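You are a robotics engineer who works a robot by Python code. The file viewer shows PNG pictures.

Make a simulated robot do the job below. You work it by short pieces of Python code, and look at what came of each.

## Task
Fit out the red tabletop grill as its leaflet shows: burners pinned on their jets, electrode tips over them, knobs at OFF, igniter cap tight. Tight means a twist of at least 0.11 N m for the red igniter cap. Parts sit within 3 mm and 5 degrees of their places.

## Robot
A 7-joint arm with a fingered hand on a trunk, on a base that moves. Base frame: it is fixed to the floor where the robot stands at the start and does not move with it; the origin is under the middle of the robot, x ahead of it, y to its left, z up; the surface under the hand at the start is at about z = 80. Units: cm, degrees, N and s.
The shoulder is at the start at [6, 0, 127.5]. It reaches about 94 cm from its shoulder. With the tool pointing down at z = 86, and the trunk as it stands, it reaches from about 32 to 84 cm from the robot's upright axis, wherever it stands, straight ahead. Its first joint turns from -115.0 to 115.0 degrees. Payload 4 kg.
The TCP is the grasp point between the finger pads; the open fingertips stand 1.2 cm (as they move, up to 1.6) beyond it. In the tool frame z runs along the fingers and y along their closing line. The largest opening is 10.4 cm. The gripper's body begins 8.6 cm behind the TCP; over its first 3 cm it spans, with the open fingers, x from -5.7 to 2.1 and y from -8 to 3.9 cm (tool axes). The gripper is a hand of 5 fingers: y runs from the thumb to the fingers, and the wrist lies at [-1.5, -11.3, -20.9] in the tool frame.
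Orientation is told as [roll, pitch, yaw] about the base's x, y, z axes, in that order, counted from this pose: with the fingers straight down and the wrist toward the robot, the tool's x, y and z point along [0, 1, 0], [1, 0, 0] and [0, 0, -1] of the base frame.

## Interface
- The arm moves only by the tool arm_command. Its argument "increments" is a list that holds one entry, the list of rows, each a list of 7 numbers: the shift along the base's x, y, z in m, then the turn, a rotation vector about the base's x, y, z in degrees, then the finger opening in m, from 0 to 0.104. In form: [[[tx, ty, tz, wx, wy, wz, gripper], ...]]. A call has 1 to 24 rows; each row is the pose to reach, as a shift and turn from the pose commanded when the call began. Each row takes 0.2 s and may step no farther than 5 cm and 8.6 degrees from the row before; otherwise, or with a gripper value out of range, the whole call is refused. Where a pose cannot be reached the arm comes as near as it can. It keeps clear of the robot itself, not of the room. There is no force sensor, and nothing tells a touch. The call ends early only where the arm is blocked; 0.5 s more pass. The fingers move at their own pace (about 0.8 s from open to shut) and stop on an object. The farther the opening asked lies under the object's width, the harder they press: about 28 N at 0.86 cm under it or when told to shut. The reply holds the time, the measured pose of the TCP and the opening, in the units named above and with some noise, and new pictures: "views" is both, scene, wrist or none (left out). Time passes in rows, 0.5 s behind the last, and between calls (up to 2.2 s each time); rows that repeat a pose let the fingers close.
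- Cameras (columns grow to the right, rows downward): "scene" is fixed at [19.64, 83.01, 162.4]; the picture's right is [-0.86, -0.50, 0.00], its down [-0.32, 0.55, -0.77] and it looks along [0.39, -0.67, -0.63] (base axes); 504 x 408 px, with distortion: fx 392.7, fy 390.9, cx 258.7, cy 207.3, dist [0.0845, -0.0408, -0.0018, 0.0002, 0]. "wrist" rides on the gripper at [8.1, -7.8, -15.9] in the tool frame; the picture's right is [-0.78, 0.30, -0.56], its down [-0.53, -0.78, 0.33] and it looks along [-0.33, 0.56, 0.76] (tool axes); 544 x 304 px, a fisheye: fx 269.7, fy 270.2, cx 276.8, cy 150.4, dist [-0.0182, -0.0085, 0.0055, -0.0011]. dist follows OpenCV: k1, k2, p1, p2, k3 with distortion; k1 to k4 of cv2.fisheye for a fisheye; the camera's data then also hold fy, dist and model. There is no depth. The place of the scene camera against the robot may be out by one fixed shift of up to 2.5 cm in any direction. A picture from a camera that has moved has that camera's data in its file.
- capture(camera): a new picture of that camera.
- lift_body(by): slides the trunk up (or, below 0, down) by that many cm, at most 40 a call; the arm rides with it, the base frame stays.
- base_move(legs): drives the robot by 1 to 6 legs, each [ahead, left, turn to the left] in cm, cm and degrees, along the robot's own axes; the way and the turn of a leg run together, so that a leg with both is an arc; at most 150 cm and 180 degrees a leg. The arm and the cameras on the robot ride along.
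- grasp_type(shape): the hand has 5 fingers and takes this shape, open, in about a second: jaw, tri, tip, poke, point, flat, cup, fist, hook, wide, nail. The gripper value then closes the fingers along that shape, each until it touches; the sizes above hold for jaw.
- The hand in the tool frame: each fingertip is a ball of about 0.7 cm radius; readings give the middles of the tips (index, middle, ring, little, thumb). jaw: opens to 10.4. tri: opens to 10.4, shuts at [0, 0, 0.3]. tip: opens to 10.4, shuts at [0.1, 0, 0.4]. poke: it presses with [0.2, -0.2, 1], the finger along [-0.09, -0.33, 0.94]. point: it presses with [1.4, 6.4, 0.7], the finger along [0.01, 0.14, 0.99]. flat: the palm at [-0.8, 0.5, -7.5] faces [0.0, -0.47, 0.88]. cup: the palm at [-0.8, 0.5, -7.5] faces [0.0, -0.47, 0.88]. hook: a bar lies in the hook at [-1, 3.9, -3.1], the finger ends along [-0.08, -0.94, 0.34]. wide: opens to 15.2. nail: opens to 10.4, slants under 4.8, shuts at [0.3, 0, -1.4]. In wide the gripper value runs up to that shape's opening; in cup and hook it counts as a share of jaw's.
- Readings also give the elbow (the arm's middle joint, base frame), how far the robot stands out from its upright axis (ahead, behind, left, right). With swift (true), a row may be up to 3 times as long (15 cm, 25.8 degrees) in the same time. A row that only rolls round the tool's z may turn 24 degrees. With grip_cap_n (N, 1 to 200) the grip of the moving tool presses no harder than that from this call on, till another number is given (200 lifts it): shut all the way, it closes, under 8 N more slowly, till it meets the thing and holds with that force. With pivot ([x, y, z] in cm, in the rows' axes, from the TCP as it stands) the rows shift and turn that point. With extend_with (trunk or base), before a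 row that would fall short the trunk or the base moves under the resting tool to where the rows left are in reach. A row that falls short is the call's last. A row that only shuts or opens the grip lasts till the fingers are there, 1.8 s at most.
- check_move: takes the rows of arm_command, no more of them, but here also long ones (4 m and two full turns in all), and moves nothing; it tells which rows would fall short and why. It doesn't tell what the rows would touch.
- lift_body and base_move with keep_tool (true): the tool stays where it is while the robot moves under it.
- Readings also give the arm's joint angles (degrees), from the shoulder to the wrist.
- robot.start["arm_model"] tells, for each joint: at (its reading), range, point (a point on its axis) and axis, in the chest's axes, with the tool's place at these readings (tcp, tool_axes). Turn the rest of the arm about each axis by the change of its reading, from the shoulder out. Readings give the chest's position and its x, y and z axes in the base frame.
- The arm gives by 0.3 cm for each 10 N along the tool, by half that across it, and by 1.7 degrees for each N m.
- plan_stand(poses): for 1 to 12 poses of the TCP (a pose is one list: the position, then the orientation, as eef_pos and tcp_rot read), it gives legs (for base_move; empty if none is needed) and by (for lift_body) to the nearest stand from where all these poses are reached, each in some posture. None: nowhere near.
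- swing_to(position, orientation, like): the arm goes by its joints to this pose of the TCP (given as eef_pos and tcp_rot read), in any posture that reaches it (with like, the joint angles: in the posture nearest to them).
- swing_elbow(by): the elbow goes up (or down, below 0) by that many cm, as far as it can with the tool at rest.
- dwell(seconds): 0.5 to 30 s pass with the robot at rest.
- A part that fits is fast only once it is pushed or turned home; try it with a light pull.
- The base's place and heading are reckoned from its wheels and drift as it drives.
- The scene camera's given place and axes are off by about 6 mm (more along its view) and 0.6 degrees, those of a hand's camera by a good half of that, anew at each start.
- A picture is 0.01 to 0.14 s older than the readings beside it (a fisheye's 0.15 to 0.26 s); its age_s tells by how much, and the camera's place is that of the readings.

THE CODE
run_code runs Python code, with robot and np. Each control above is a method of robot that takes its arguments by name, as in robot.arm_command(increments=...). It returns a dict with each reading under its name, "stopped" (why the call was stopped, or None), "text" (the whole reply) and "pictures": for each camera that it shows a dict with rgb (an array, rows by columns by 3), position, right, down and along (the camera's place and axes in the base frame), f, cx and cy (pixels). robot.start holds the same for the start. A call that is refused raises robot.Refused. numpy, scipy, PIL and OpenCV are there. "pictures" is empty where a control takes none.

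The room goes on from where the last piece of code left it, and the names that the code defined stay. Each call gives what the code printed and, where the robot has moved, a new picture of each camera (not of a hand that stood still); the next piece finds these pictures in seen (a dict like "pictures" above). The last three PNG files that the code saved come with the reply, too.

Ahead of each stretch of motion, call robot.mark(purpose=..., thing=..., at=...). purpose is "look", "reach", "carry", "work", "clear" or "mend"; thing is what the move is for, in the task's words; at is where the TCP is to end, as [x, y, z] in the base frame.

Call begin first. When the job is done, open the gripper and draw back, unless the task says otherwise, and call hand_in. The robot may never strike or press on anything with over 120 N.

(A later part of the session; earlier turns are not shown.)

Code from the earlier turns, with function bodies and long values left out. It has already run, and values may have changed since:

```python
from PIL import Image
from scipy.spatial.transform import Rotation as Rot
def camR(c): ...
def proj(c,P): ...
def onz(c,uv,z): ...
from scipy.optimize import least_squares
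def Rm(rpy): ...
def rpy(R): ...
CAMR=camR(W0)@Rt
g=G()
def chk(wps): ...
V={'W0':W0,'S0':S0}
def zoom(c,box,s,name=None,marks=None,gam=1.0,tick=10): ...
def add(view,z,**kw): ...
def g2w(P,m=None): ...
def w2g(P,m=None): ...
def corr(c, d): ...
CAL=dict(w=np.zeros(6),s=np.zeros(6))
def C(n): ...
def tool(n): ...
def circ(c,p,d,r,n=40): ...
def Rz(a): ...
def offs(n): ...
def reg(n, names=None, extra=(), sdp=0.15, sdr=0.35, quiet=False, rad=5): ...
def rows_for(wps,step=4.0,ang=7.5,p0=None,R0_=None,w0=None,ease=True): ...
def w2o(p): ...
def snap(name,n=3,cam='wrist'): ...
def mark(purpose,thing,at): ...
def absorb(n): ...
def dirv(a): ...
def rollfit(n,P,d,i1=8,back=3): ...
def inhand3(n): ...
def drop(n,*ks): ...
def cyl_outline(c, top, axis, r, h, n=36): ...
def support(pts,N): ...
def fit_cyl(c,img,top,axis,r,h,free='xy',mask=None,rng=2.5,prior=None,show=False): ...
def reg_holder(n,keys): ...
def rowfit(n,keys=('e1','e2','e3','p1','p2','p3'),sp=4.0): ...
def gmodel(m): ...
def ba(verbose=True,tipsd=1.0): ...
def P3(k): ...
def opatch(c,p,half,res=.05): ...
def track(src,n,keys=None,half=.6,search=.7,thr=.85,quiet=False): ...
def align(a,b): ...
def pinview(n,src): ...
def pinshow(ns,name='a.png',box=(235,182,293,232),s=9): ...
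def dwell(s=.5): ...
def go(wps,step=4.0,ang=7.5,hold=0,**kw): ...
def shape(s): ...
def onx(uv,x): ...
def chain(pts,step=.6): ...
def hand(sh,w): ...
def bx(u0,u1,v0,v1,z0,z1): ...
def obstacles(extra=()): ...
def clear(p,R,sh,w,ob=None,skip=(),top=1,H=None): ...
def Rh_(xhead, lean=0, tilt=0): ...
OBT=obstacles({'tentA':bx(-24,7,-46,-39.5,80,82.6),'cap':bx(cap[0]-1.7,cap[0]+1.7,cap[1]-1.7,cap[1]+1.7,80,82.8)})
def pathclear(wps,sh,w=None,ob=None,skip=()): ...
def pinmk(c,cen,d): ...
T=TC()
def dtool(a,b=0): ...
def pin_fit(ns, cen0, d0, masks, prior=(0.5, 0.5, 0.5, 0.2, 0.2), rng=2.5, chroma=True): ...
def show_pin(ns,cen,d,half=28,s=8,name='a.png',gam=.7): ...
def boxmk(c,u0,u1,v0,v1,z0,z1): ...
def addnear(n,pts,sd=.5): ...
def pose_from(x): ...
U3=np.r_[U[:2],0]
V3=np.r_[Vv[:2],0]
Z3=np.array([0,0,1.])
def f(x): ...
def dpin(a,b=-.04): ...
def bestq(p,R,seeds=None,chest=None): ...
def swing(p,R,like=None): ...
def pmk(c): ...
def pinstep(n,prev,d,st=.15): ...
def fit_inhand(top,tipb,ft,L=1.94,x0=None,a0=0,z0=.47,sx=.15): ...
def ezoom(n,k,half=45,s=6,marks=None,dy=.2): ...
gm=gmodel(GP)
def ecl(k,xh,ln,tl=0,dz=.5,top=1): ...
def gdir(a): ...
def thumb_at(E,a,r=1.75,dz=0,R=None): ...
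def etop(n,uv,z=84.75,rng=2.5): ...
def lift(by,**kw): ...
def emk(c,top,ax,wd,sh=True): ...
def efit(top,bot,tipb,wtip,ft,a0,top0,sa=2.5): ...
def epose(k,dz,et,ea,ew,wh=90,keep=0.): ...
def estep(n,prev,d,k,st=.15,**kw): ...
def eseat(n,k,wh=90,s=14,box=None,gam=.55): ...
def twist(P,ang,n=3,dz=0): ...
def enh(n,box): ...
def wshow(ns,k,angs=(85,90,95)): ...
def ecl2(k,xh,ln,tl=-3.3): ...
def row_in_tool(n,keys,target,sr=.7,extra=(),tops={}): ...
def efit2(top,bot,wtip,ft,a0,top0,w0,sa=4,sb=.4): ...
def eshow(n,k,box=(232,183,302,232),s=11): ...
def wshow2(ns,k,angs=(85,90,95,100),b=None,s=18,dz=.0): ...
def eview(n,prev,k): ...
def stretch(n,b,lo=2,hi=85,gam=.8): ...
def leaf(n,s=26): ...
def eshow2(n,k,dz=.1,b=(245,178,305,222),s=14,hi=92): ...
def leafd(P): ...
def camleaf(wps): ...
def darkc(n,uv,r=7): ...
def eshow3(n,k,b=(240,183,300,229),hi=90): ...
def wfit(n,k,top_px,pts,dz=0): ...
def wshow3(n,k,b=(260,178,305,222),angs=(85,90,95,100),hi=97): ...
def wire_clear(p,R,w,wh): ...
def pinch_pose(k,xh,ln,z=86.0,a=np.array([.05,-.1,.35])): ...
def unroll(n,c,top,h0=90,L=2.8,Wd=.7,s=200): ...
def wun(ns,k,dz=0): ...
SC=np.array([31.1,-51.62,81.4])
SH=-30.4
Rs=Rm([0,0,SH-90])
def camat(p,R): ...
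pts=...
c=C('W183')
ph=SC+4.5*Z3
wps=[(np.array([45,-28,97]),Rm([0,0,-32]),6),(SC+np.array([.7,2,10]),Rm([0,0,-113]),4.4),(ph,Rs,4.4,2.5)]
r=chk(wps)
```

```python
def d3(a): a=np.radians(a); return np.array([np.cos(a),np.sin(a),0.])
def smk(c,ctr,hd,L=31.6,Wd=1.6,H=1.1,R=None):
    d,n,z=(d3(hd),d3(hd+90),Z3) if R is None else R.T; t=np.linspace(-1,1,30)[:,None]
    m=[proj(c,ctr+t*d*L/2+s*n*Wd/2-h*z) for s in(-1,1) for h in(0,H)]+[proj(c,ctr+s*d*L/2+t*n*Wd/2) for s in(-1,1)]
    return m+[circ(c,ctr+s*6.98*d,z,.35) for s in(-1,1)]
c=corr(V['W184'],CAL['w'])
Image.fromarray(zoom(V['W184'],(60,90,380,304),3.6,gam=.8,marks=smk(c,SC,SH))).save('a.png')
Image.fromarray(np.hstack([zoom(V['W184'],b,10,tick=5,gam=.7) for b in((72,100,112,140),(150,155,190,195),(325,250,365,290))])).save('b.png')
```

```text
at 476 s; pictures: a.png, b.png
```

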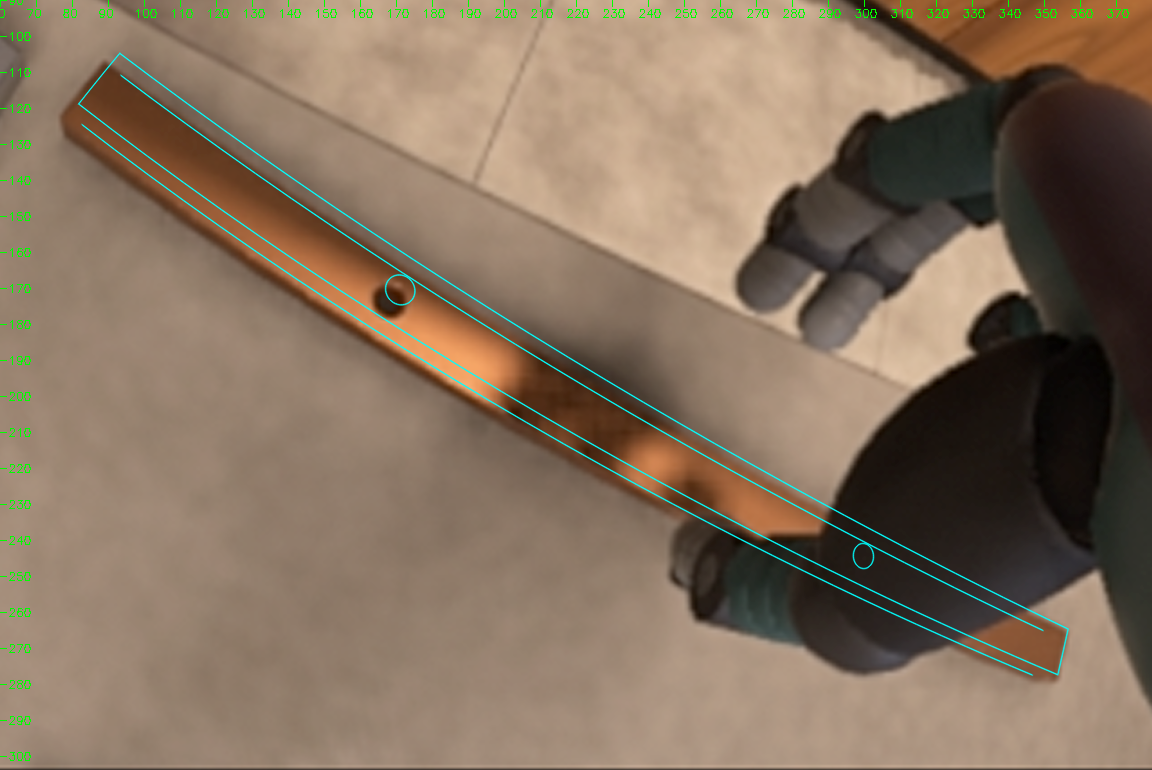

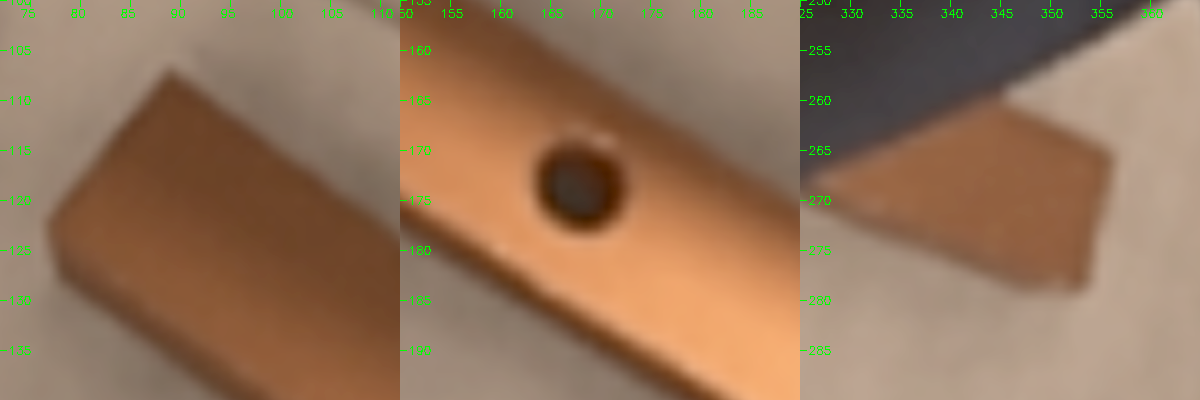

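```python
obsS=[((1,1,0),(89,106.5)),((1,-1,0),(76.5,122)),((1,-1,1),(78,127.8)),('h',(168.1,173.1)),((-1,1,0),(356.6,265.5)),((-1,-1,0),(353.7,279.5)),((-1,-1,1),(347,279.3))]
def spts(x,keys):
    ctr=x[:3]; d,n=d3(x[3]),d3(x[3]-90)
    return np.array([ctr+6.98*d if k=='h' else ctr+k[0]*x[4]/2*d+k[1]*x[5]/2*n-k[2]*x[6]*Z3 for k in keys])
f=lambda x:np.r_[(proj(c,spts(x,[o[0] for o in obsS]))-np.array([o[1] for o in obsS])).ravel()/.4,(x[2]-x[6]-80.3)/.15]
r=least_squares(f,np.r_[SC,SH,31.6,1.6,1.1]); xs=r.x; print(xs.round(2),(r.fun*.4).round(1))
Rt=camR(V['W184']).T@CAMR if False else None
p,R=tool('W184'); print('tool',p.round(2),rpy(R),'strip in tool',(R.T@(xs[:3]-p)).round(2),(R.T@d3(xs[3])).round(3))
print('hole r',np.linalg.norm(onz(c,np.array([172.6,174.5]),xs[2])-onz(c,np.array([163.5,172]),xs[2]))/2)
```

```text
[ 31.34 -51.39  81.48 -29.93  31.74   1.73   1.09] [-0.  -0.   0.2  0.1 -0.2 -0.2  0.1  0.2  0.1 -0.  -0.  -0.2 -0.3  0.1  0.3]
tool [ 30.96 -51.41  86.25] [  -0.119    0.288 -120.015] strip in tool [ 0.33 -0.18  4.77] [ 1.    -0.001 -0.002]
hole r 0.39349937924463024
at 476 s; pictures: none, as the robot has not moved
```

```python
pg=g.p+R@np.array([.33,-.18,0])+np.array([0,0,-4.62]); Rg=Rz(-.05)@g.R
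mark('reach','copper crossover strip',pg)
go([(pg+1.5*Z3,Rg,3.2,2),(pg,Rg,3.2,.9)],hold=0)
go([(None,None,0)],hold=1,grip_cap_n=16); print(g.last['fingertips']); snap('W185')
mark('carry','copper crossover strip',pg+3*Z3)
go([(pg+3*Z3,None,None,1.0)],hold=1); snap('W186',3); print(g.last['fingertips'])
Image.fromarray(np.vstack([zoom(V[n],(60,70,420,304),2.8,gam=.8,marks=smk(T,np.array([0,0,.15]),0,31.74,1.73,1.09,R=np.diag([1,-1,-1.]))) for n in('W185','W186')])).save('a.png')
```

```text
t 477.9 pos [ 31.45 -51.71  81.36] rot [  -0.1    0.3 -120.6] w 3.28 | cmd [ 31.48 -51.63  81.28] [   0.     0.  -120.4] | q [24.6, 89.9, -41.0, 99.2, 142.0, 7.2, -47.9] 
t 479.6 pos [ 31.46 -51.72  81.37] rot [   0.     0.3 -120.6] w 1.46 | cmd [ 31.48 -51.63  81.28] [   0.     0.  -120.4] | q [24.6, 89.9, -41.0, 99.2, 142.0, 7.3, -47.8] 
[[0.86, 1.18, 0.4], [-0.93, 1.33, 0.28], [-2.48, -0.74, -5.88], [-3.6, -0.83, -6.48], [0.01, -1.41, 0.24]]
t 480.9 pos [ 31.59 -51.55  84.29] rot [   0.     0.3 -120.6] w 1.07 | cmd [ 31.48 -51.63  84.28] [   0.     0.  -120.4] | q [24.7, 84.9, -41.4, 102.7, 139.1, 6.8, -48.4] 
[[0.76, 0.79, 0.24], [-0.87, 1.03, 0.15], [-2.53, -0.45, -6.45], [-3.65, -0.64, -6.93], [-0.13, -1.16, 0.2]]
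at 481 s; pictures: scene, wrist, a.png
```

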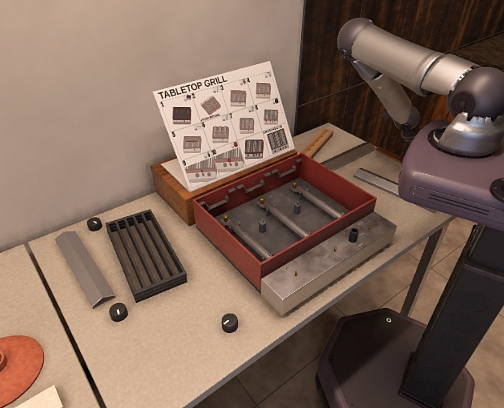

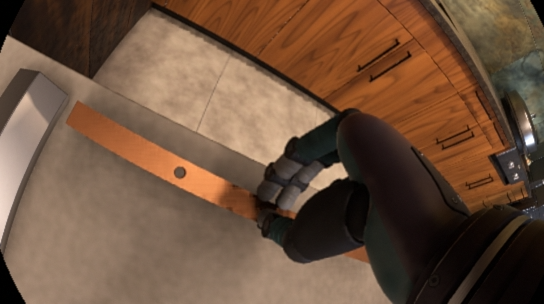

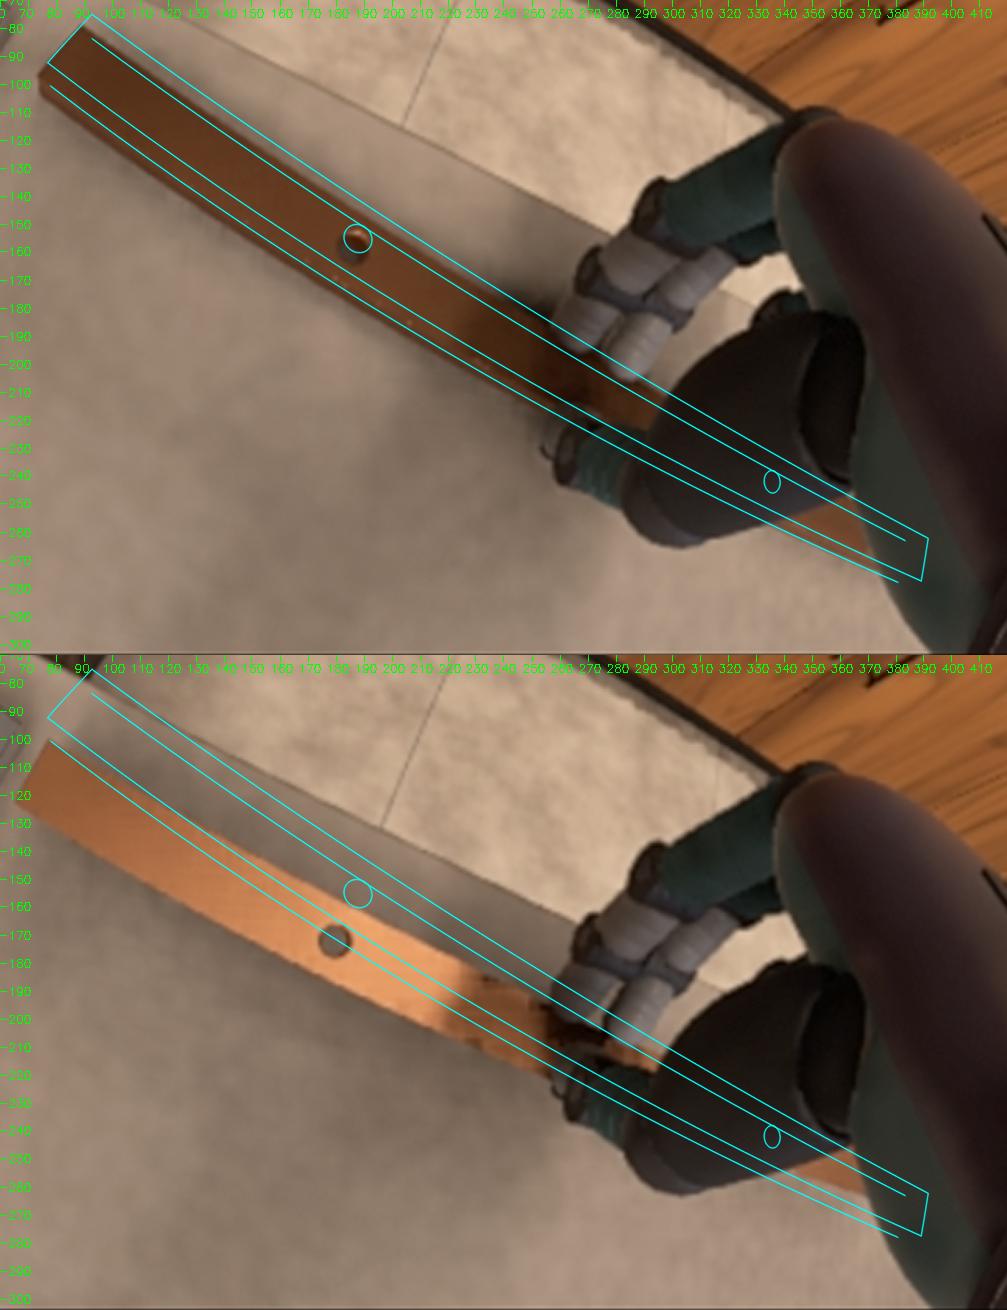

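```python
Image.fromarray(np.hstack([zoom(V['W186'],b,9,tick=5,gam=.7) for b in((58,92,103,137),(157,150,202,195),(335,232,380,277))])).save('a.png')
Image.fromarray(np.hstack([zoom(V[n],(235,165,310,245),7,tick=5,gam=.55) for n in('W185','W186')])).save('b.png')
```

```text
at 481 s; pictures: a.png, b.png
```

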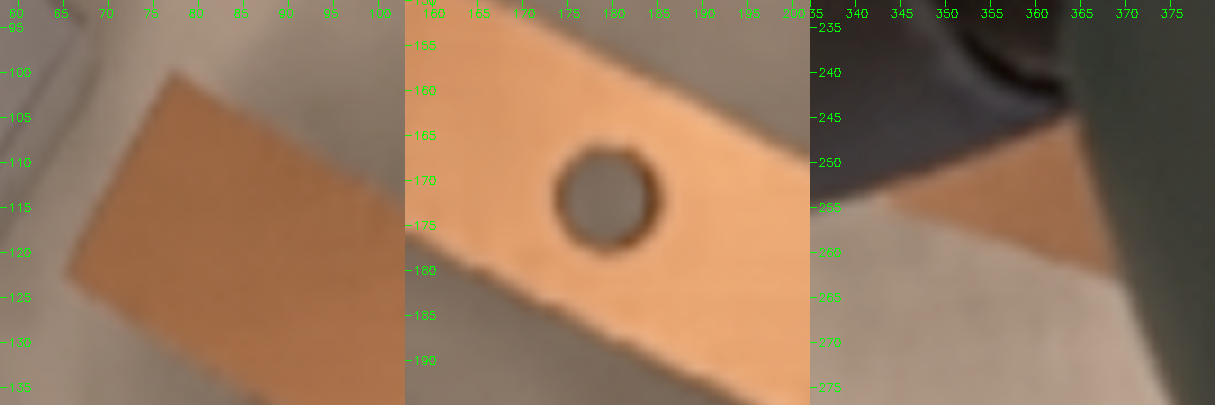

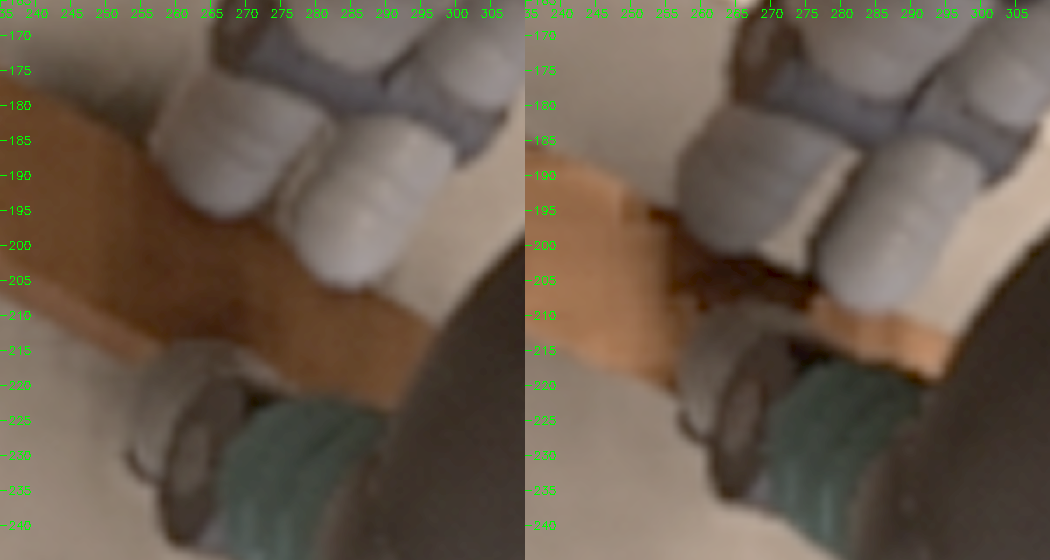

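```python
SL,SW,SHt=31.74,1.73,1.09
def strip_fit(cam,pts,edges,x0):
    # strip frame: x along (to camera end), y to finger side, z down; origin top centre
    def pose(x): return x[:3],Rot.from_rotvec(np.radians(x[3:6])).as_matrix()
    def f(x):
        o,A=pose(x); out=[]
        for q,uv in pts: out+=list((proj(cam,o+A@np.array(q))-uv)/.4)
        t=np.linspace(-17,17,400)
        for (y,z),uvs in edges:
            Lp=proj(cam,o+np.c_[t,np.full_like(t,y),np.full_like(t,z)]@A.T)
            for uv in uvs:
                i=min(np.linalg.norm(Lp-uv,axis=1).argmin(),398); d=Lp[i+1]-Lp[i]; d/=np.linalg.norm(d); e=uv-Lp[i]; out.append((d[0]*e[1]-d[1]*e[0])/.4)
        return np.r_[out,(x-x0)/np.array([1,1,1,30,5,5])]
    r=least_squares(f,x0); print(r.x.round(2),(r.fun*.4).round(1)); return pose(r.x)
o,A=strip_fit(T,[((SL/2,SW/2,0),(77.3,99.7)),((SL/2,-SW/2,0),(65.3,122.5)),((6.98,0,0),(179.6,172.1)),((6.98,0,SHt),(179.0,172.1))],
   [((SW/2,0),np.array([(180,156.7),(200,166.7),(240,187.5),(291,210.5)])),((-SW/2,0),np.array([(160,177.3),(180,187.5),(245,217),(350,257.3),(368,263)]))],np.array([0,-.5,.8,-25,0,-3.]))
p,R=tool('W186')
cs=np.array([[sx*SL/2,sy*SW/2,z] for sx in(1,-1) for sy in(1,-1) for z in(0,SHt)]); print((o+cs@A.T).round(2)); print((p+(o+cs@A.T)@R.T).round(2))
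```

```text
[ -0.07  -0.74  -0.15 -19.26  -4.08  -4.65] [-0.3  0.2 -0.1  0.   0.  -0.2  0.2  0.1  0.5  0.7 -0.4  0.  -0.5 -0.6 -0.1  0.   0.3 -0.  -0.1 -0.4  0.1 -0.3 -0.1]
[[ 15.79  -1.     0.89]
 [ 15.73  -0.64   1.91]
 [ 15.63  -2.63   1.45]
 [ 15.57  -2.27   2.48]
 [-15.77   1.15  -1.75]
 [-15.83   1.51  -0.73]
 [-15.92  -0.48  -1.19]
 [-15.98  -0.12  -0.16]]
[[ 45.52 -58.58  83.46]
 [ 45.28 -58.85  82.44]
 [ 46.21 -57.09  82.91]
 [ 45.97 -57.37  81.88]
 [ 17.24 -44.42  86.17]
 [ 17.   -44.7   85.15]
 [ 17.93 -42.94  85.62]
 [ 17.69 -43.21  84.59]]
at 481 s; pictures: none, as the robot has not moved
```

```python
mark('mend','copper crossover strip',pg+.5*Z3)
sh_=R@np.array([0,.3,0]); sh_[2]=0
go([(pg+.55*Z3+sh_*0,None,None,.8)],hold=0)
go([(None,None,3.6)],hold=1); snap('W187',3); print(g.last['fingertips'])
Image.fromarray(zoom(V['W187'],(40,60,420,304),3,gam=.8,marks=smk(T,np.array([0,0,.8]),0,31.74,1.73,1.09,R=np.diag([1,-1,-1.])))).save('a.png')
```

```text
t 482.3 pos [ 31.47 -51.75  81.94] rot [   0.     0.3 -120.6] w 1.05 | cmd [ 31.48 -51.63  81.83] [   0.     0.  -120.4] | q [24.6, 89.1, -41.3, 99.9, 140.3, 7.4, -46.6] 
t 483.7 pos [ 31.48 -51.74  81.94] rot [   0.     0.3 -120.6] w 3.69 | cmd [ 31.48 -51.63  81.83] [   0.     0.  -120.4] | q [24.6, 89.0, -41.3, 99.8, 140.2, 7.3, -46.7] 
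[[0.74, 2.5, 0.44], [-0.88, 2.57, 0.37], [-2.52, -0.71, -5.54], [-3.69, -0.82, -6.15], [0.01, -2.64, 0.28]]
at 484 s; pictures: scene, wrist, a.png
```

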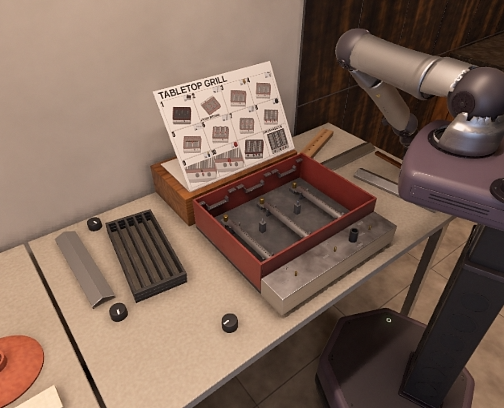

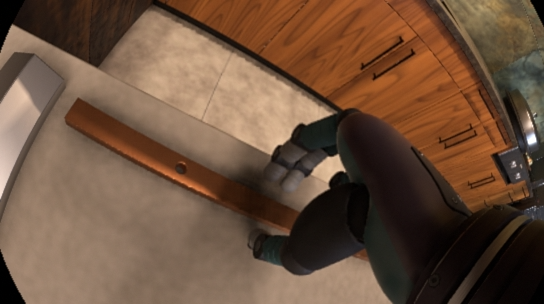

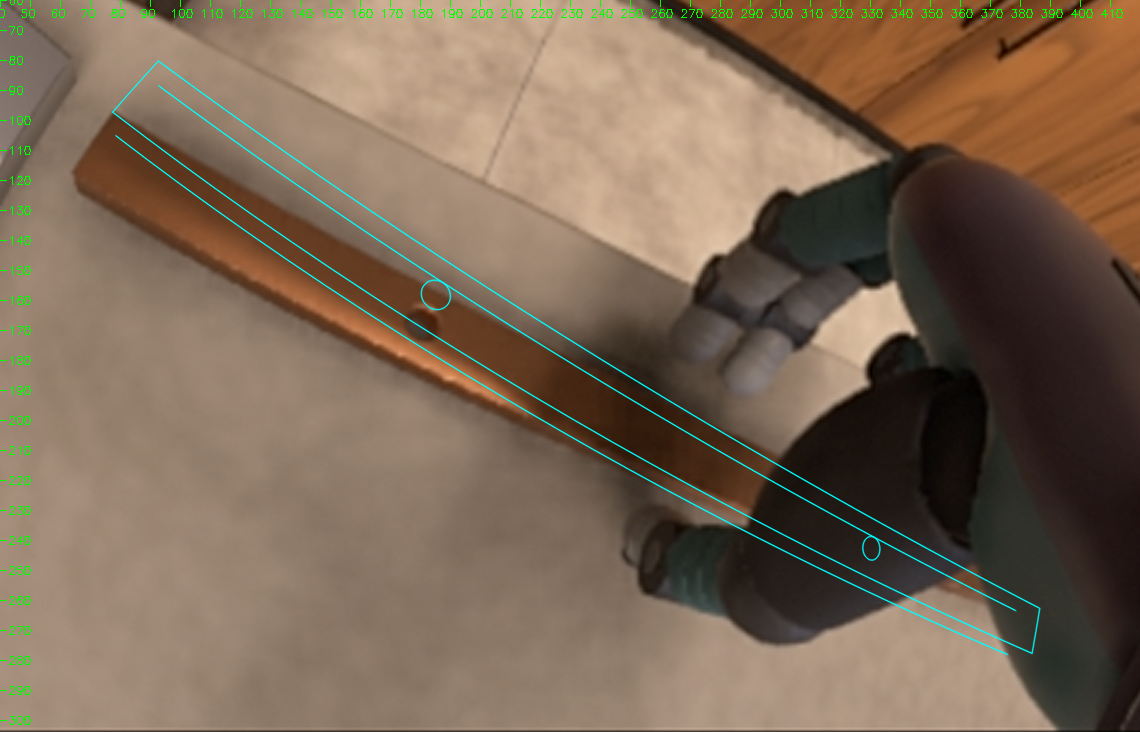

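```python
Image.fromarray(np.vstack([np.hstack([zoom(V['W185'],b,9,tick=5,gam=.7) for b in((65,70,110,115),(163,135,208,180),(335,240,380,285))]),np.hstack([zoom(V['W187'],b,9,tick=5,gam=.7) for b in((58,90,103,135),(158,145,203,190),(335,235,380,280))])])).save('a.png')
```

```text
at 484 s; pictures: a.png
```

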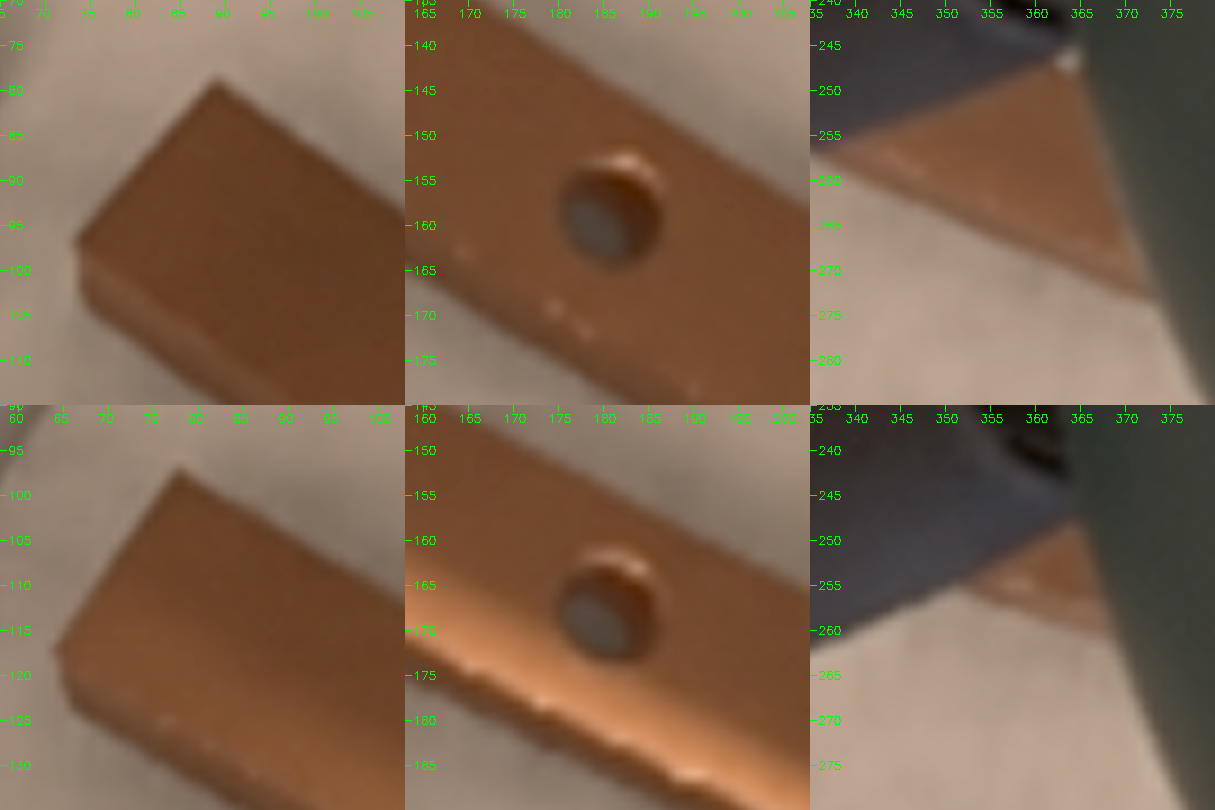

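```python
o185=[((1,1,0),(89.2,78.4)),((1,-1,0),(73.2,96.8)),((1,-1,1),(74.2,103.6)),('h',(185.9,158.3))]
e185=[((-1,1),[(345,260.8),(370,272.6),(165,166.2),(185,178.4)]),((1,0),[(180,141.8),(200,154),(362,246.5)])]
o187=[((1,1,0),(77.9,97)),((1,-1,0),(64,117.2)),((1,-1,1),(65.7,123.8)),('h',(180.6,167.4))]
e187=[((-1,1),[(355,256.7),(367,260.8),(165,178.8),(180,186.6)]),((1,0),[(175,151.3),(195,161.7)])]
def sres(c,x,pts,edges):
    out=list((proj(c,spts(x,[o[0] for o in pts]))-np.array([o[1] for o in pts])).ravel()/.4); t=np.linspace(-1.1,1.1,400)
    for (y,z),uvs in edges:
        Lp=proj(c,x[:3]+t[:,None]*x[4]/2*d3(x[3])+y*x[5]/2*d3(x[3]-90)-z*x[6]*Z3)
        for uv in np.array(uvs):
            i=min(np.linalg.norm(Lp-uv,axis=1).argmin(),398); d=Lp[i+1]-Lp[i]; d/=np.linalg.norm(d); e=uv-Lp[i]; out.append((d[0]*e[1]-d[1]*e[0])/.4)
    return np.array(out)
c4,c5,c7=[corr(V[n],CAL['w']) for n in('W184','W185','W187')]
def f(x):
    x5=x[:7].copy(); x5[:4]+=x[7:11]; x7=x[:7].copy(); x7[[0,1,3]]=x[11:14]; x7[2]+=x[14]
    return np.r_[sres(c4,x[:7],obsS,[]),sres(c5,x5,o185,e185),sres(c7,x7,o187,e187),x[7:9]/.3,x[9]/.07,x[10]/1,x[14]/.07]
r=least_squares(f,np.r_[xs,0,0,0,0,xs[0],xs[1],xs[3]+5,0]); X=r.x; print(X.round(2),np.abs(r.fun).max().round(1))
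for n,x in(('W185',X[:4]+X[7:11]),('W187',np.r_[X[11:13],X[2]+X[14],X[13]])):
    p,R=tool(n); print(n,p.round(2),'strip top in tool',(R.T@(x[:3]-p)).round(2),(R.T@d3(x[3])).round(3))
```

```text
[ 31.41 -51.36  81.61 -29.94  31.47   1.7    0.99   0.29   0.23  -0.06   0.26  31.54 -51.42 -24.56  -0.09] 2.4
W185 [ 31.55 -51.37  81.47] strip top in tool [ 0.01 -0.28 -0.08] [ 1.    -0.016 -0.003]
W187 [ 31.47 -51.58  82.02] strip top in tool [-0.01 -0.17  0.49] [ 0.994 -0.105 -0.002]
at 484 s; pictures: none, as the robot has not moved
```

```python
def tiltx(R,a):
    # raise the +y side by a degrees
    Q=Rot.from_rotvec(np.radians(a)*R[:,0]).as_matrix()@R
    if (Q[2,1]-R[2,1])*a<0: Q=Rot.from_rotvec(-np.radians(a)*R[:,0]).as_matrix()@R
    return Q
p,R=tool('W187'); Rg=tiltx(Rz(6.0)@g.R,3.2); print(Rg[2].round(3))
pg=g.p+R@np.array([0,-.12,0]); pg[2]=80.95
mark('mend','copper crossover strip',pg)
go([(pg+.6*Z3,Rg,3.0,1),(pg,Rg,3.0,.35)],hold=1); print(g.last['fingertips'])
snap('W188'); print(offs('W188')[0],offs('W187')[0],offs('W185')[0])
Image.fromarray(zoom(V['W188'],(40,60,420,304),3,gam=.8,marks=smk(T,np.array([0,0,0]),0,31.5,1.7,1.0,R=np.diag([1,-1,-1.])))).save('a.png')
```

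```text
[-0.     0.056 -0.998]
t 485.3 pos [ 31.54 -51.49  81.35] rot [   0.1   -3.  -114.8] w 2.86 | cmd [ 31.54 -51.53  80.95] [   0.    -3.2 -114.4] | q [15.2, 99.3, -48.8, 100.8, 141.7, 15.3, -39.3] 
[[0.92, 2.14, 0.34], [-0.89, 2.19, 0.25], [-2.52, -0.71, -5.54], [-3.54, -0.8, -6.1], [-0.02, -2.28, 0.29]]
[ 0.128 -0.155 -0.443] [ 0.007 -0.052 -0.188] [-0.074 -0.259 -0.185]
at 485 s; pictures: scene, wrist, a.png
```

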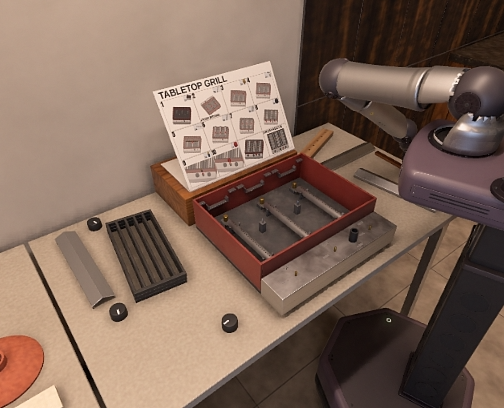

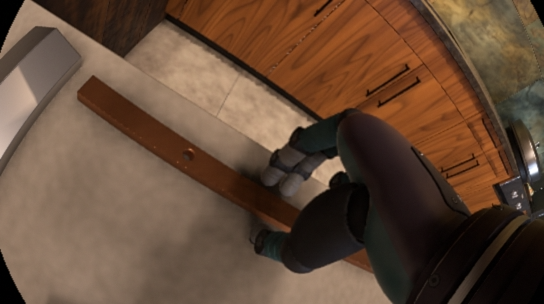

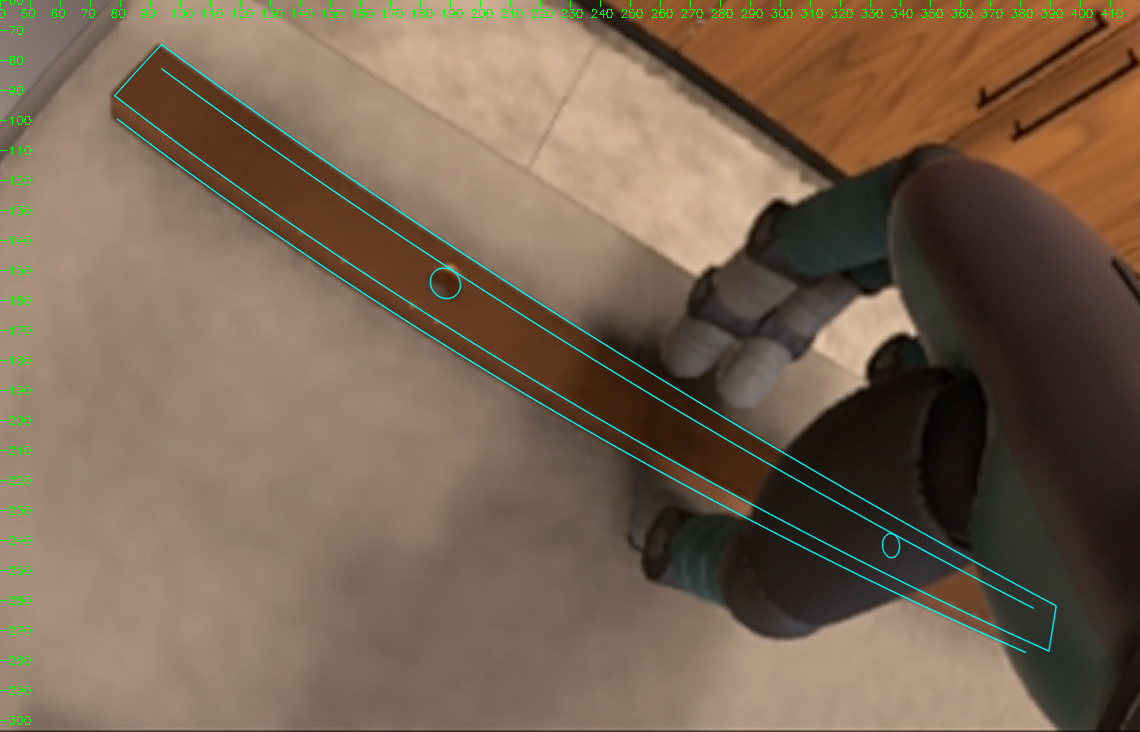

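```python
Rg=tiltx(g.R,-1.2); pg2=g.p+.13*Z3
go([(pg2,Rg,None,.5)],hold=0)
go([(None,None,0)],hold=2,grip_cap_n=7); print(g.last['fingertips']); snap('W189')
ft=np.array(g.last['fingertips'])
if ft[0,1]-ft[4,1]<3.15:
    mark('carry','copper crossover strip',pg2+1.2*Z3)
    go([(pg2+1.2*Z3,None,None,.5)],hold=2); print(g.last['fingertips'])
snap('W190',2)
Image.fromarray(np.vstack([zoom(V[n],(60,70,420,304),2.8,gam=.8,marks=smk(T,np.array([0,0,0]),0,31.5,1.7,1.0,R=np.diag([1,-1,-1.]))) for n in('W189','W190')])).save('a.png')
```

```text
t 486.1 pos [ 31.49 -51.51  81.32] rot [   0.1   -2.  -114.6] w 2.88 | cmd [ 31.54 -51.53  81.08] [   0.    -2.  -114.4] | q [16.0, 98.7, -48.7, 100.9, 140.7, 16.2, -39.6] 
t 488.2 pos [ 31.4  -51.47  81.32] rot [   0.    -2.2 -114.6] w 1.04 | cmd [ 31.54 -51.53  81.08] [   0.    -2.  -114.4] | q [16.0, 98.7, -48.7, 100.9, 140.8, 16.1, -39.6] 
[[0.92, 1.28, 0.5], [-0.76, 1.33, 0.37], [-2.51, -0.54, -6.42], [-3.62, -0.67, -6.87], [0.02, -1.59, 0.31]]
t 489.6 pos [ 31.4  -51.58  82.42] rot [  -0.1   -2.  -114.5] w 0.98 | cmd [ 31.54 -51.53  82.28] [   0.    -2.  -114.4] | q [16.3, 96.5, -48.7, 102.4, 140.9, 16.0, -41.7] 
[[0.92, 1.28, 0.5], [-0.76, 1.33, 0.37], [-2.51, -0.43, -6.65], [-3.69, -0.54, -7.12], [0.02, -1.59, 0.31]]
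at 490 s; pictures: scene, wrist, a.png
```

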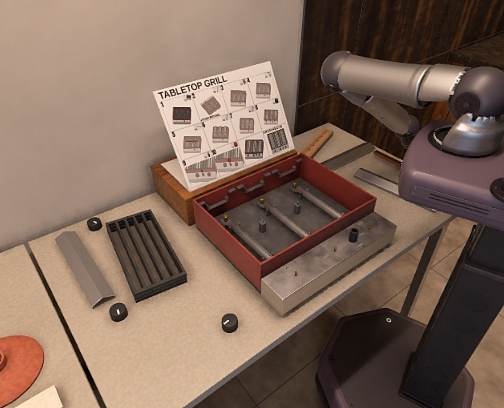

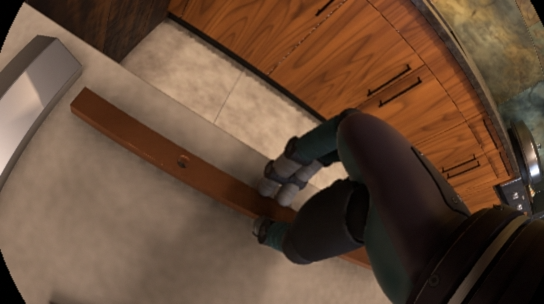

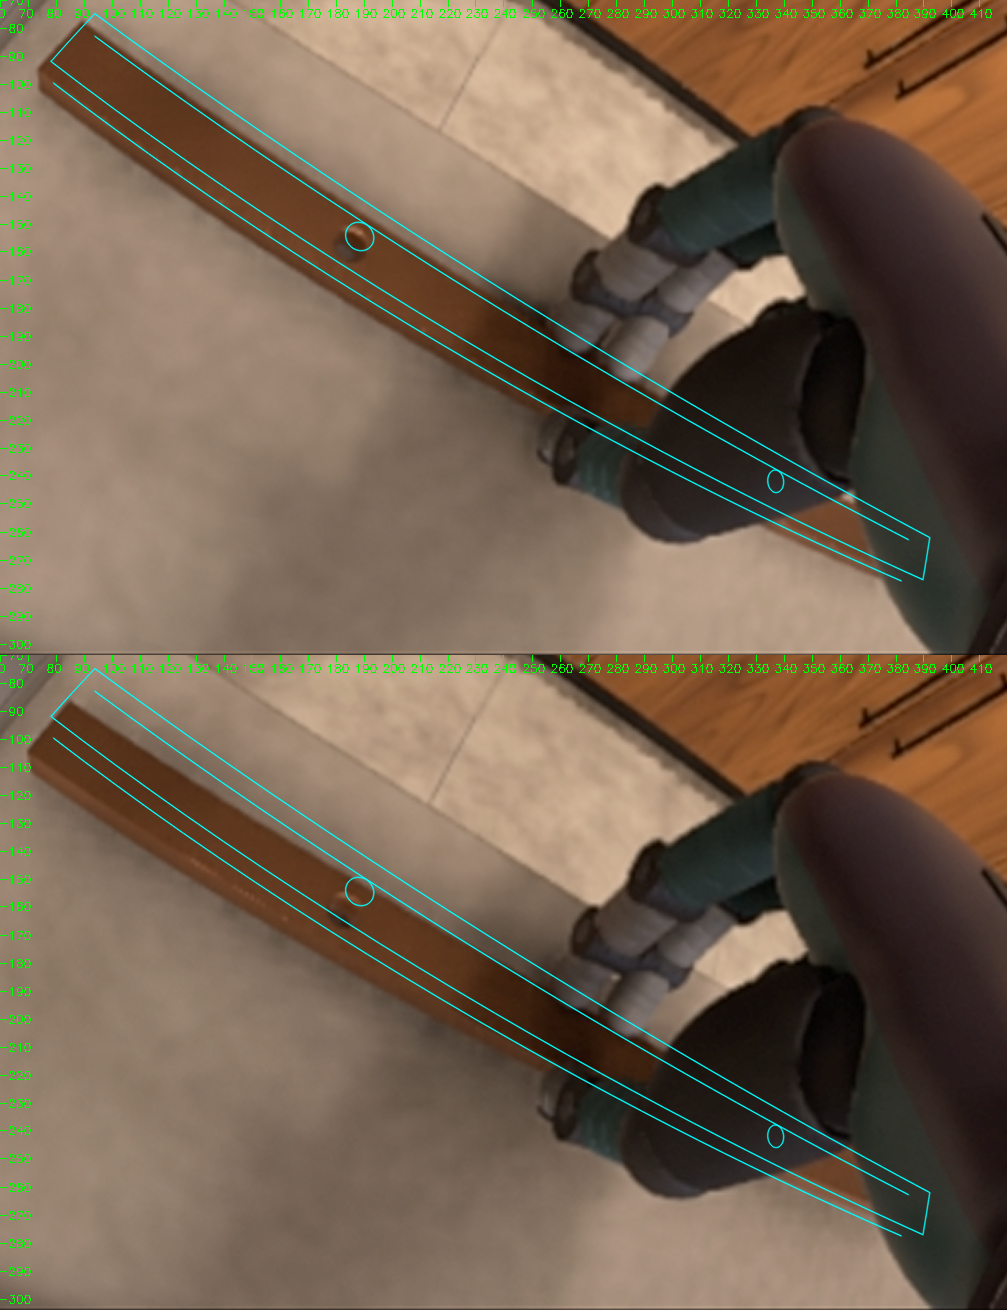

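```python
dwell(2.5); snap('W191',3); print(g.last['fingertips'])
Image.fromarray(np.vstack([np.hstack([zoom(V[n],b,9,tick=5,gam=.6) for b in((63,78,108,123),(160,138,205,183),(335,235,380,280))]) for n in('W190','W191')])).save('a.png')
```

```text
t 492.1 pos [ 31.39 -51.57  82.4 ] rot [  -0.1   -2.  -114.5] w 1.01 | cmd [ 31.54 -51.53  82.28] [   0.    -2.  -114.4] | q [16.4, 96.5, -48.6, 102.4, 140.9, 16.0, -41.7] 
[[0.76, 1.17, 0.4], [-0.94, 1.24, 0.45], [-2.51, -0.43, -6.65], [-3.69, -0.54, -7.12], [0.0, -1.56, 0.44]]
at 492 s; pictures: scene, wrist, a.png
```

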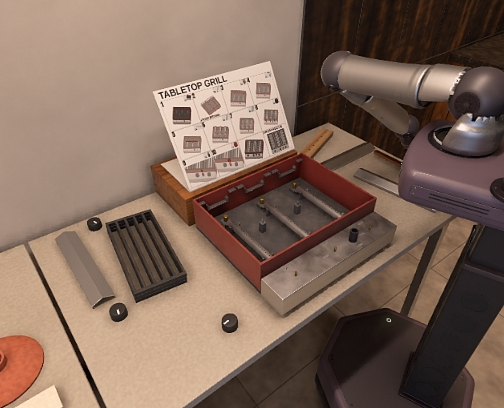

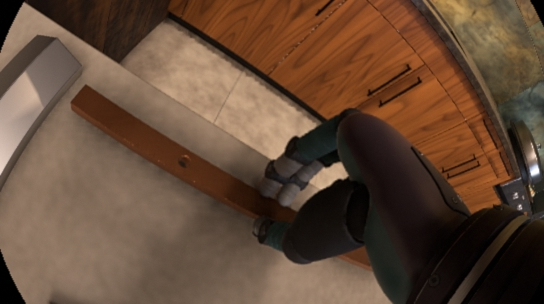

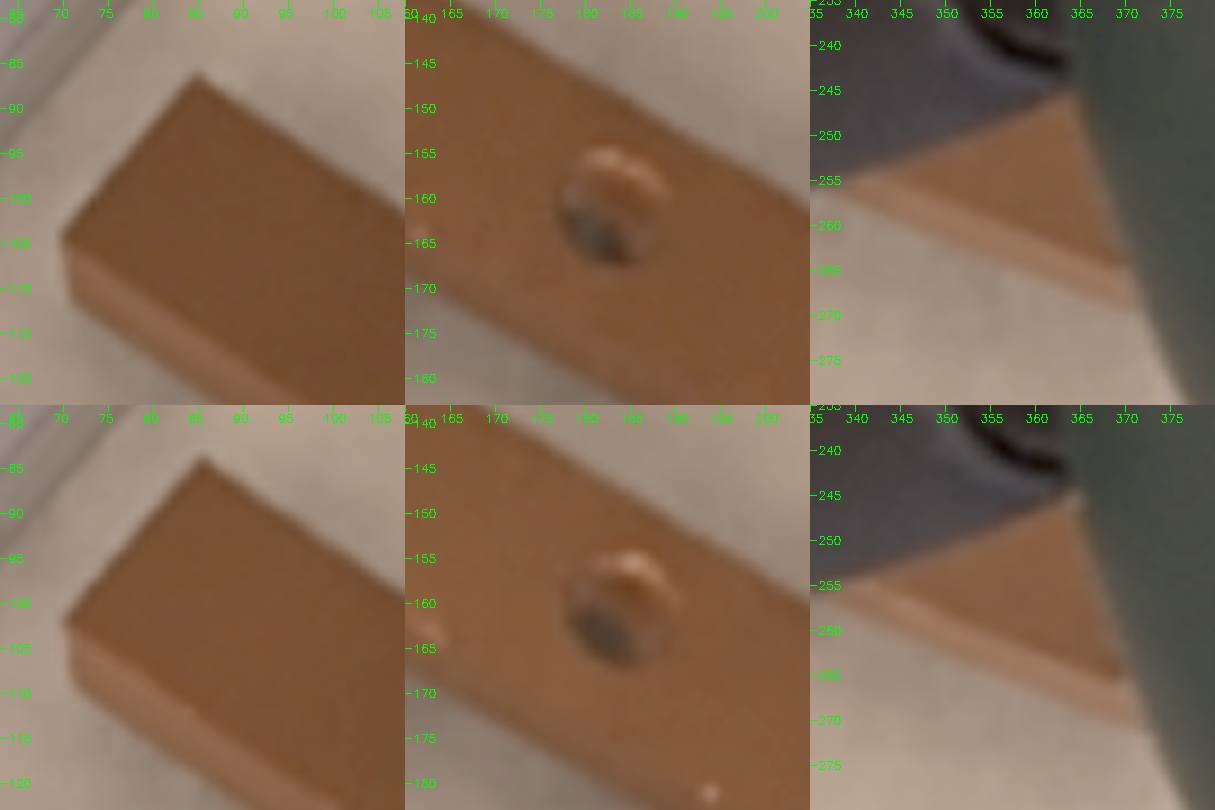

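```python
SL,SW,SHt=31.5,1.7,1.0
def sfit(cam,cf,cn,cb,hole,nb,nt,x0,far=()):
    return strip_fit(cam,[((SL/2,SW/2,0),cf),((SL/2,-SW/2,0),cn),((SL/2,-SW/2,SHt),cb),((6.98,0,0),hole)],[((-SW/2,SHt),np.array(nb)),((-SW/2,0),np.array(nt))]+([((SW/2,0),np.array(far))] if len(far) else []),np.array(x0,float))
o,A=sfit(T,(84.8,85.9),(69.6,104),(71.2,111.7),(183.0,160.9),[(345,259.2),(370,269.2),(165,170.8),(180,179.3)],[(350,257.3),(368,264.3)],[0,-.15,0,5,0,-2],far=[(175,143.7),(200,158.8)])
o,A=sfit(T,(85.5,83.5),(70.0,102),(71.3,109.6),(184,160.6),[(345,260.0),(370,270.4),(165,170.2),(180,179)],[(350,258.2),(368,265.4)],[0,-.15,0,5,0,-2],far=[(175,142.5),(200,157.8)])
print(g.p,g.last['eef_pos'])
```

```text
[ 0.07 -0.15  0.42  1.1   0.16 -2.71] [-0.1 -0.   0.4  0.  -0.  -0.3 -0.3  0.5 -0.  -0.2  0.3  0.4 -0.2  0.1 -0.2 -0.5  0.   0.   0.2 -0.1  0.  -0.1]
[ 0.03 -0.16  0.4   1.45  1.11 -2.59] [-0.2  0.2  0.3 -0.1 -0.1 -0.2 -0.2  0.4  0.2 -0.2  0.1  0.1 -0.2  0.1 -0.2 -0.3  0.  -0.   0.2 -0.   0.1 -0. ]
[ 31.537 -51.526  82.28 ] [31.4, -51.51, 82.4]
at 492 s; pictures: none, as the robot has not moved
```

```python
Image.fromarray(np.vstack([np.hstack([zoom(V['W189'],b,9,tick=5,gam=.6) for b in((65,70,110,115),(163,135,208,180),(335,240,380,285))])])).save('a.png')
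Image.fromarray(np.hstack([zoom(V[n],(235,165,310,245),5.3,tick=10,gam=.5) for n in('W189','W190','W191')])).save('b.png')
```

```text
at 492 s; pictures: a.png, b.png
```

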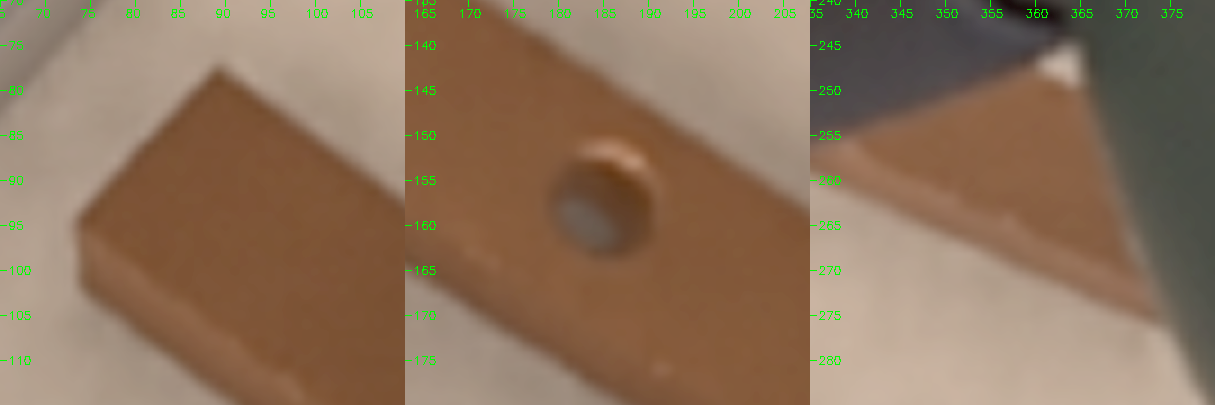

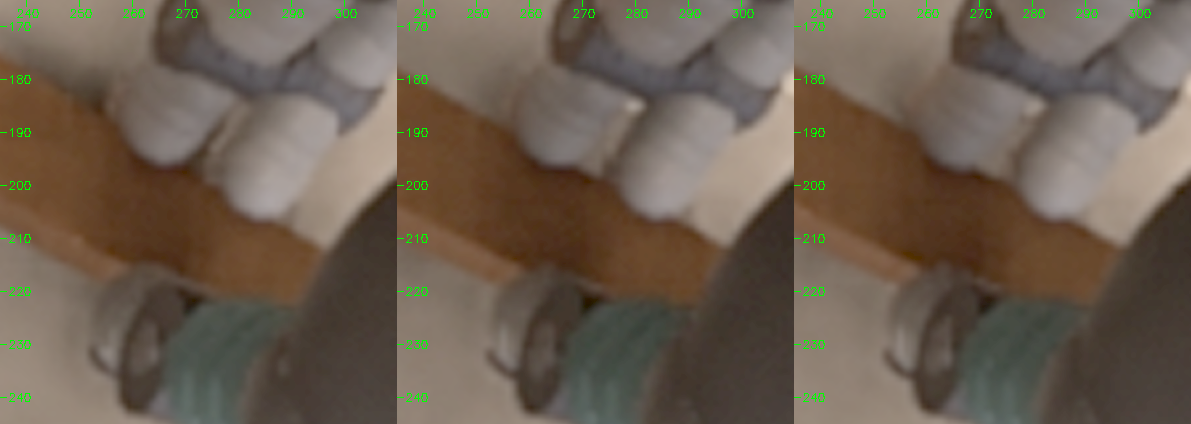

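```python
o9,A9=sfit(T,(89.5,77.1),(73.4,94.4),(74.4,102.3),(185.0,157.2),[(345,263.8),(370,274.8),(165,165.7),(180,175.2)],[(350,261.8),(368,269.7)],[0,-.15,0,0,0,-1],far=[(180,141.3),(200,154),(362,248.5)])
print(tool('W189')[0],tool('W191')[0],(tool('W189')[1]@A9)[2].round(3),(tool('W191')[1]@A)[2].round(3))
```

```text
[ 0.1  -0.26  0.1   1.39  0.56 -0.41] [-0.2  0.2  0.2  0.1 -0.1  0.  -0.2  0.2 -0.   0.   0.2  0.1 -0.3  0.1 -0.7 -0.4  0.4  0.  -0.   0.   0.   0.   0. ]
[ 31.291 -51.494  81.493] [ 31.393 -51.452  82.486] [ 0.007  0.014 -1.   ] [ 0.015  0.013 -1.   ]
at 492 s; pictures: none, as the robot has not moved
```

```python
o=np.array([.05,-.18,.3])
PC=g2w(np.array([1.505,0,86.1]))
def spose(zb,o,A,du=0,dv=0,yaw=0):
    Rw=Rz(yaw)@np.c_[V3,U3,-Z3]; R=Rw@A.T; return PC+du*U3+dv*V3+(zb-86.1+SHt)*Z3-R@o,R
pT,RT=spose(89.2,o,A); print(pT,rpy(RT),clear(spose(86.1,o,A)[0],RT,'tri',1.7,OBT,top=4))
oc=np.array([.1,-.15,-.2])
wps=[(g.p+5*Z3,None,None,2.2),(np.array([35,-46,95]),Rm([0,-1.5,-103]),None,3),(np.array([47,-27,97.5]),Rm([0,-1,-65]),None,3),(np.array([57,-4,97]),Rz(-4)@RT,None,3),(pT+oc+4*Z3,RT,None,2.5),(pT+oc,RT,None,1.5)]
r=chk(wps); pathclear(wps,'tri',1.7)
def partclear(wps,pts,ob=None,skip=()):
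    ob=ob or OBT; best=None
    for i,(p,R,w) in enumerate(rows_for(wps,1.5,3)):
        d,nm_,k=clear(p,R,None,None,ob,skip,H=(pts,['part']*len(pts)))
        if best is None or d<best[0]: best=(round(float(d),2),k,i,p.round(1))
    print('part clear',best)
SP=np.array([np.r_[o+A@np.array([x,y,z]),0.05] for x in np.linspace(-SL/2,SL/2,33) for y in(-SW/2,SW/2) for z in(0,SHt)])
partclear(wps,SP,skip=('table',)); print(len(rows_for(wps,3,5)))
```

```text
[58.425 -0.037 90.505] [ -1.082  -1.472 -24.406] [(('index', 'burnM'), 0.28), (('middle', 'burnM'), 0.31), (('thumb', 'burnM'), 0.35)]
every row is in reach
fingertips at the last pose, as now bent (base frame): [[60.1, 0.0, 90.0], [59.4, -1.6, 90.1], [57.1, -2.2, 97.1], [56.4, -3.2, 97.6], [57.2, 0.4, 90.0]]
min clear 2.6 ('index', 'table') row 0 of 34
part clear (1.31, 'peg1', 39, array([58.5, -0.2, 90.3]))
31
at 492 s; pictures: scene, wrist
```

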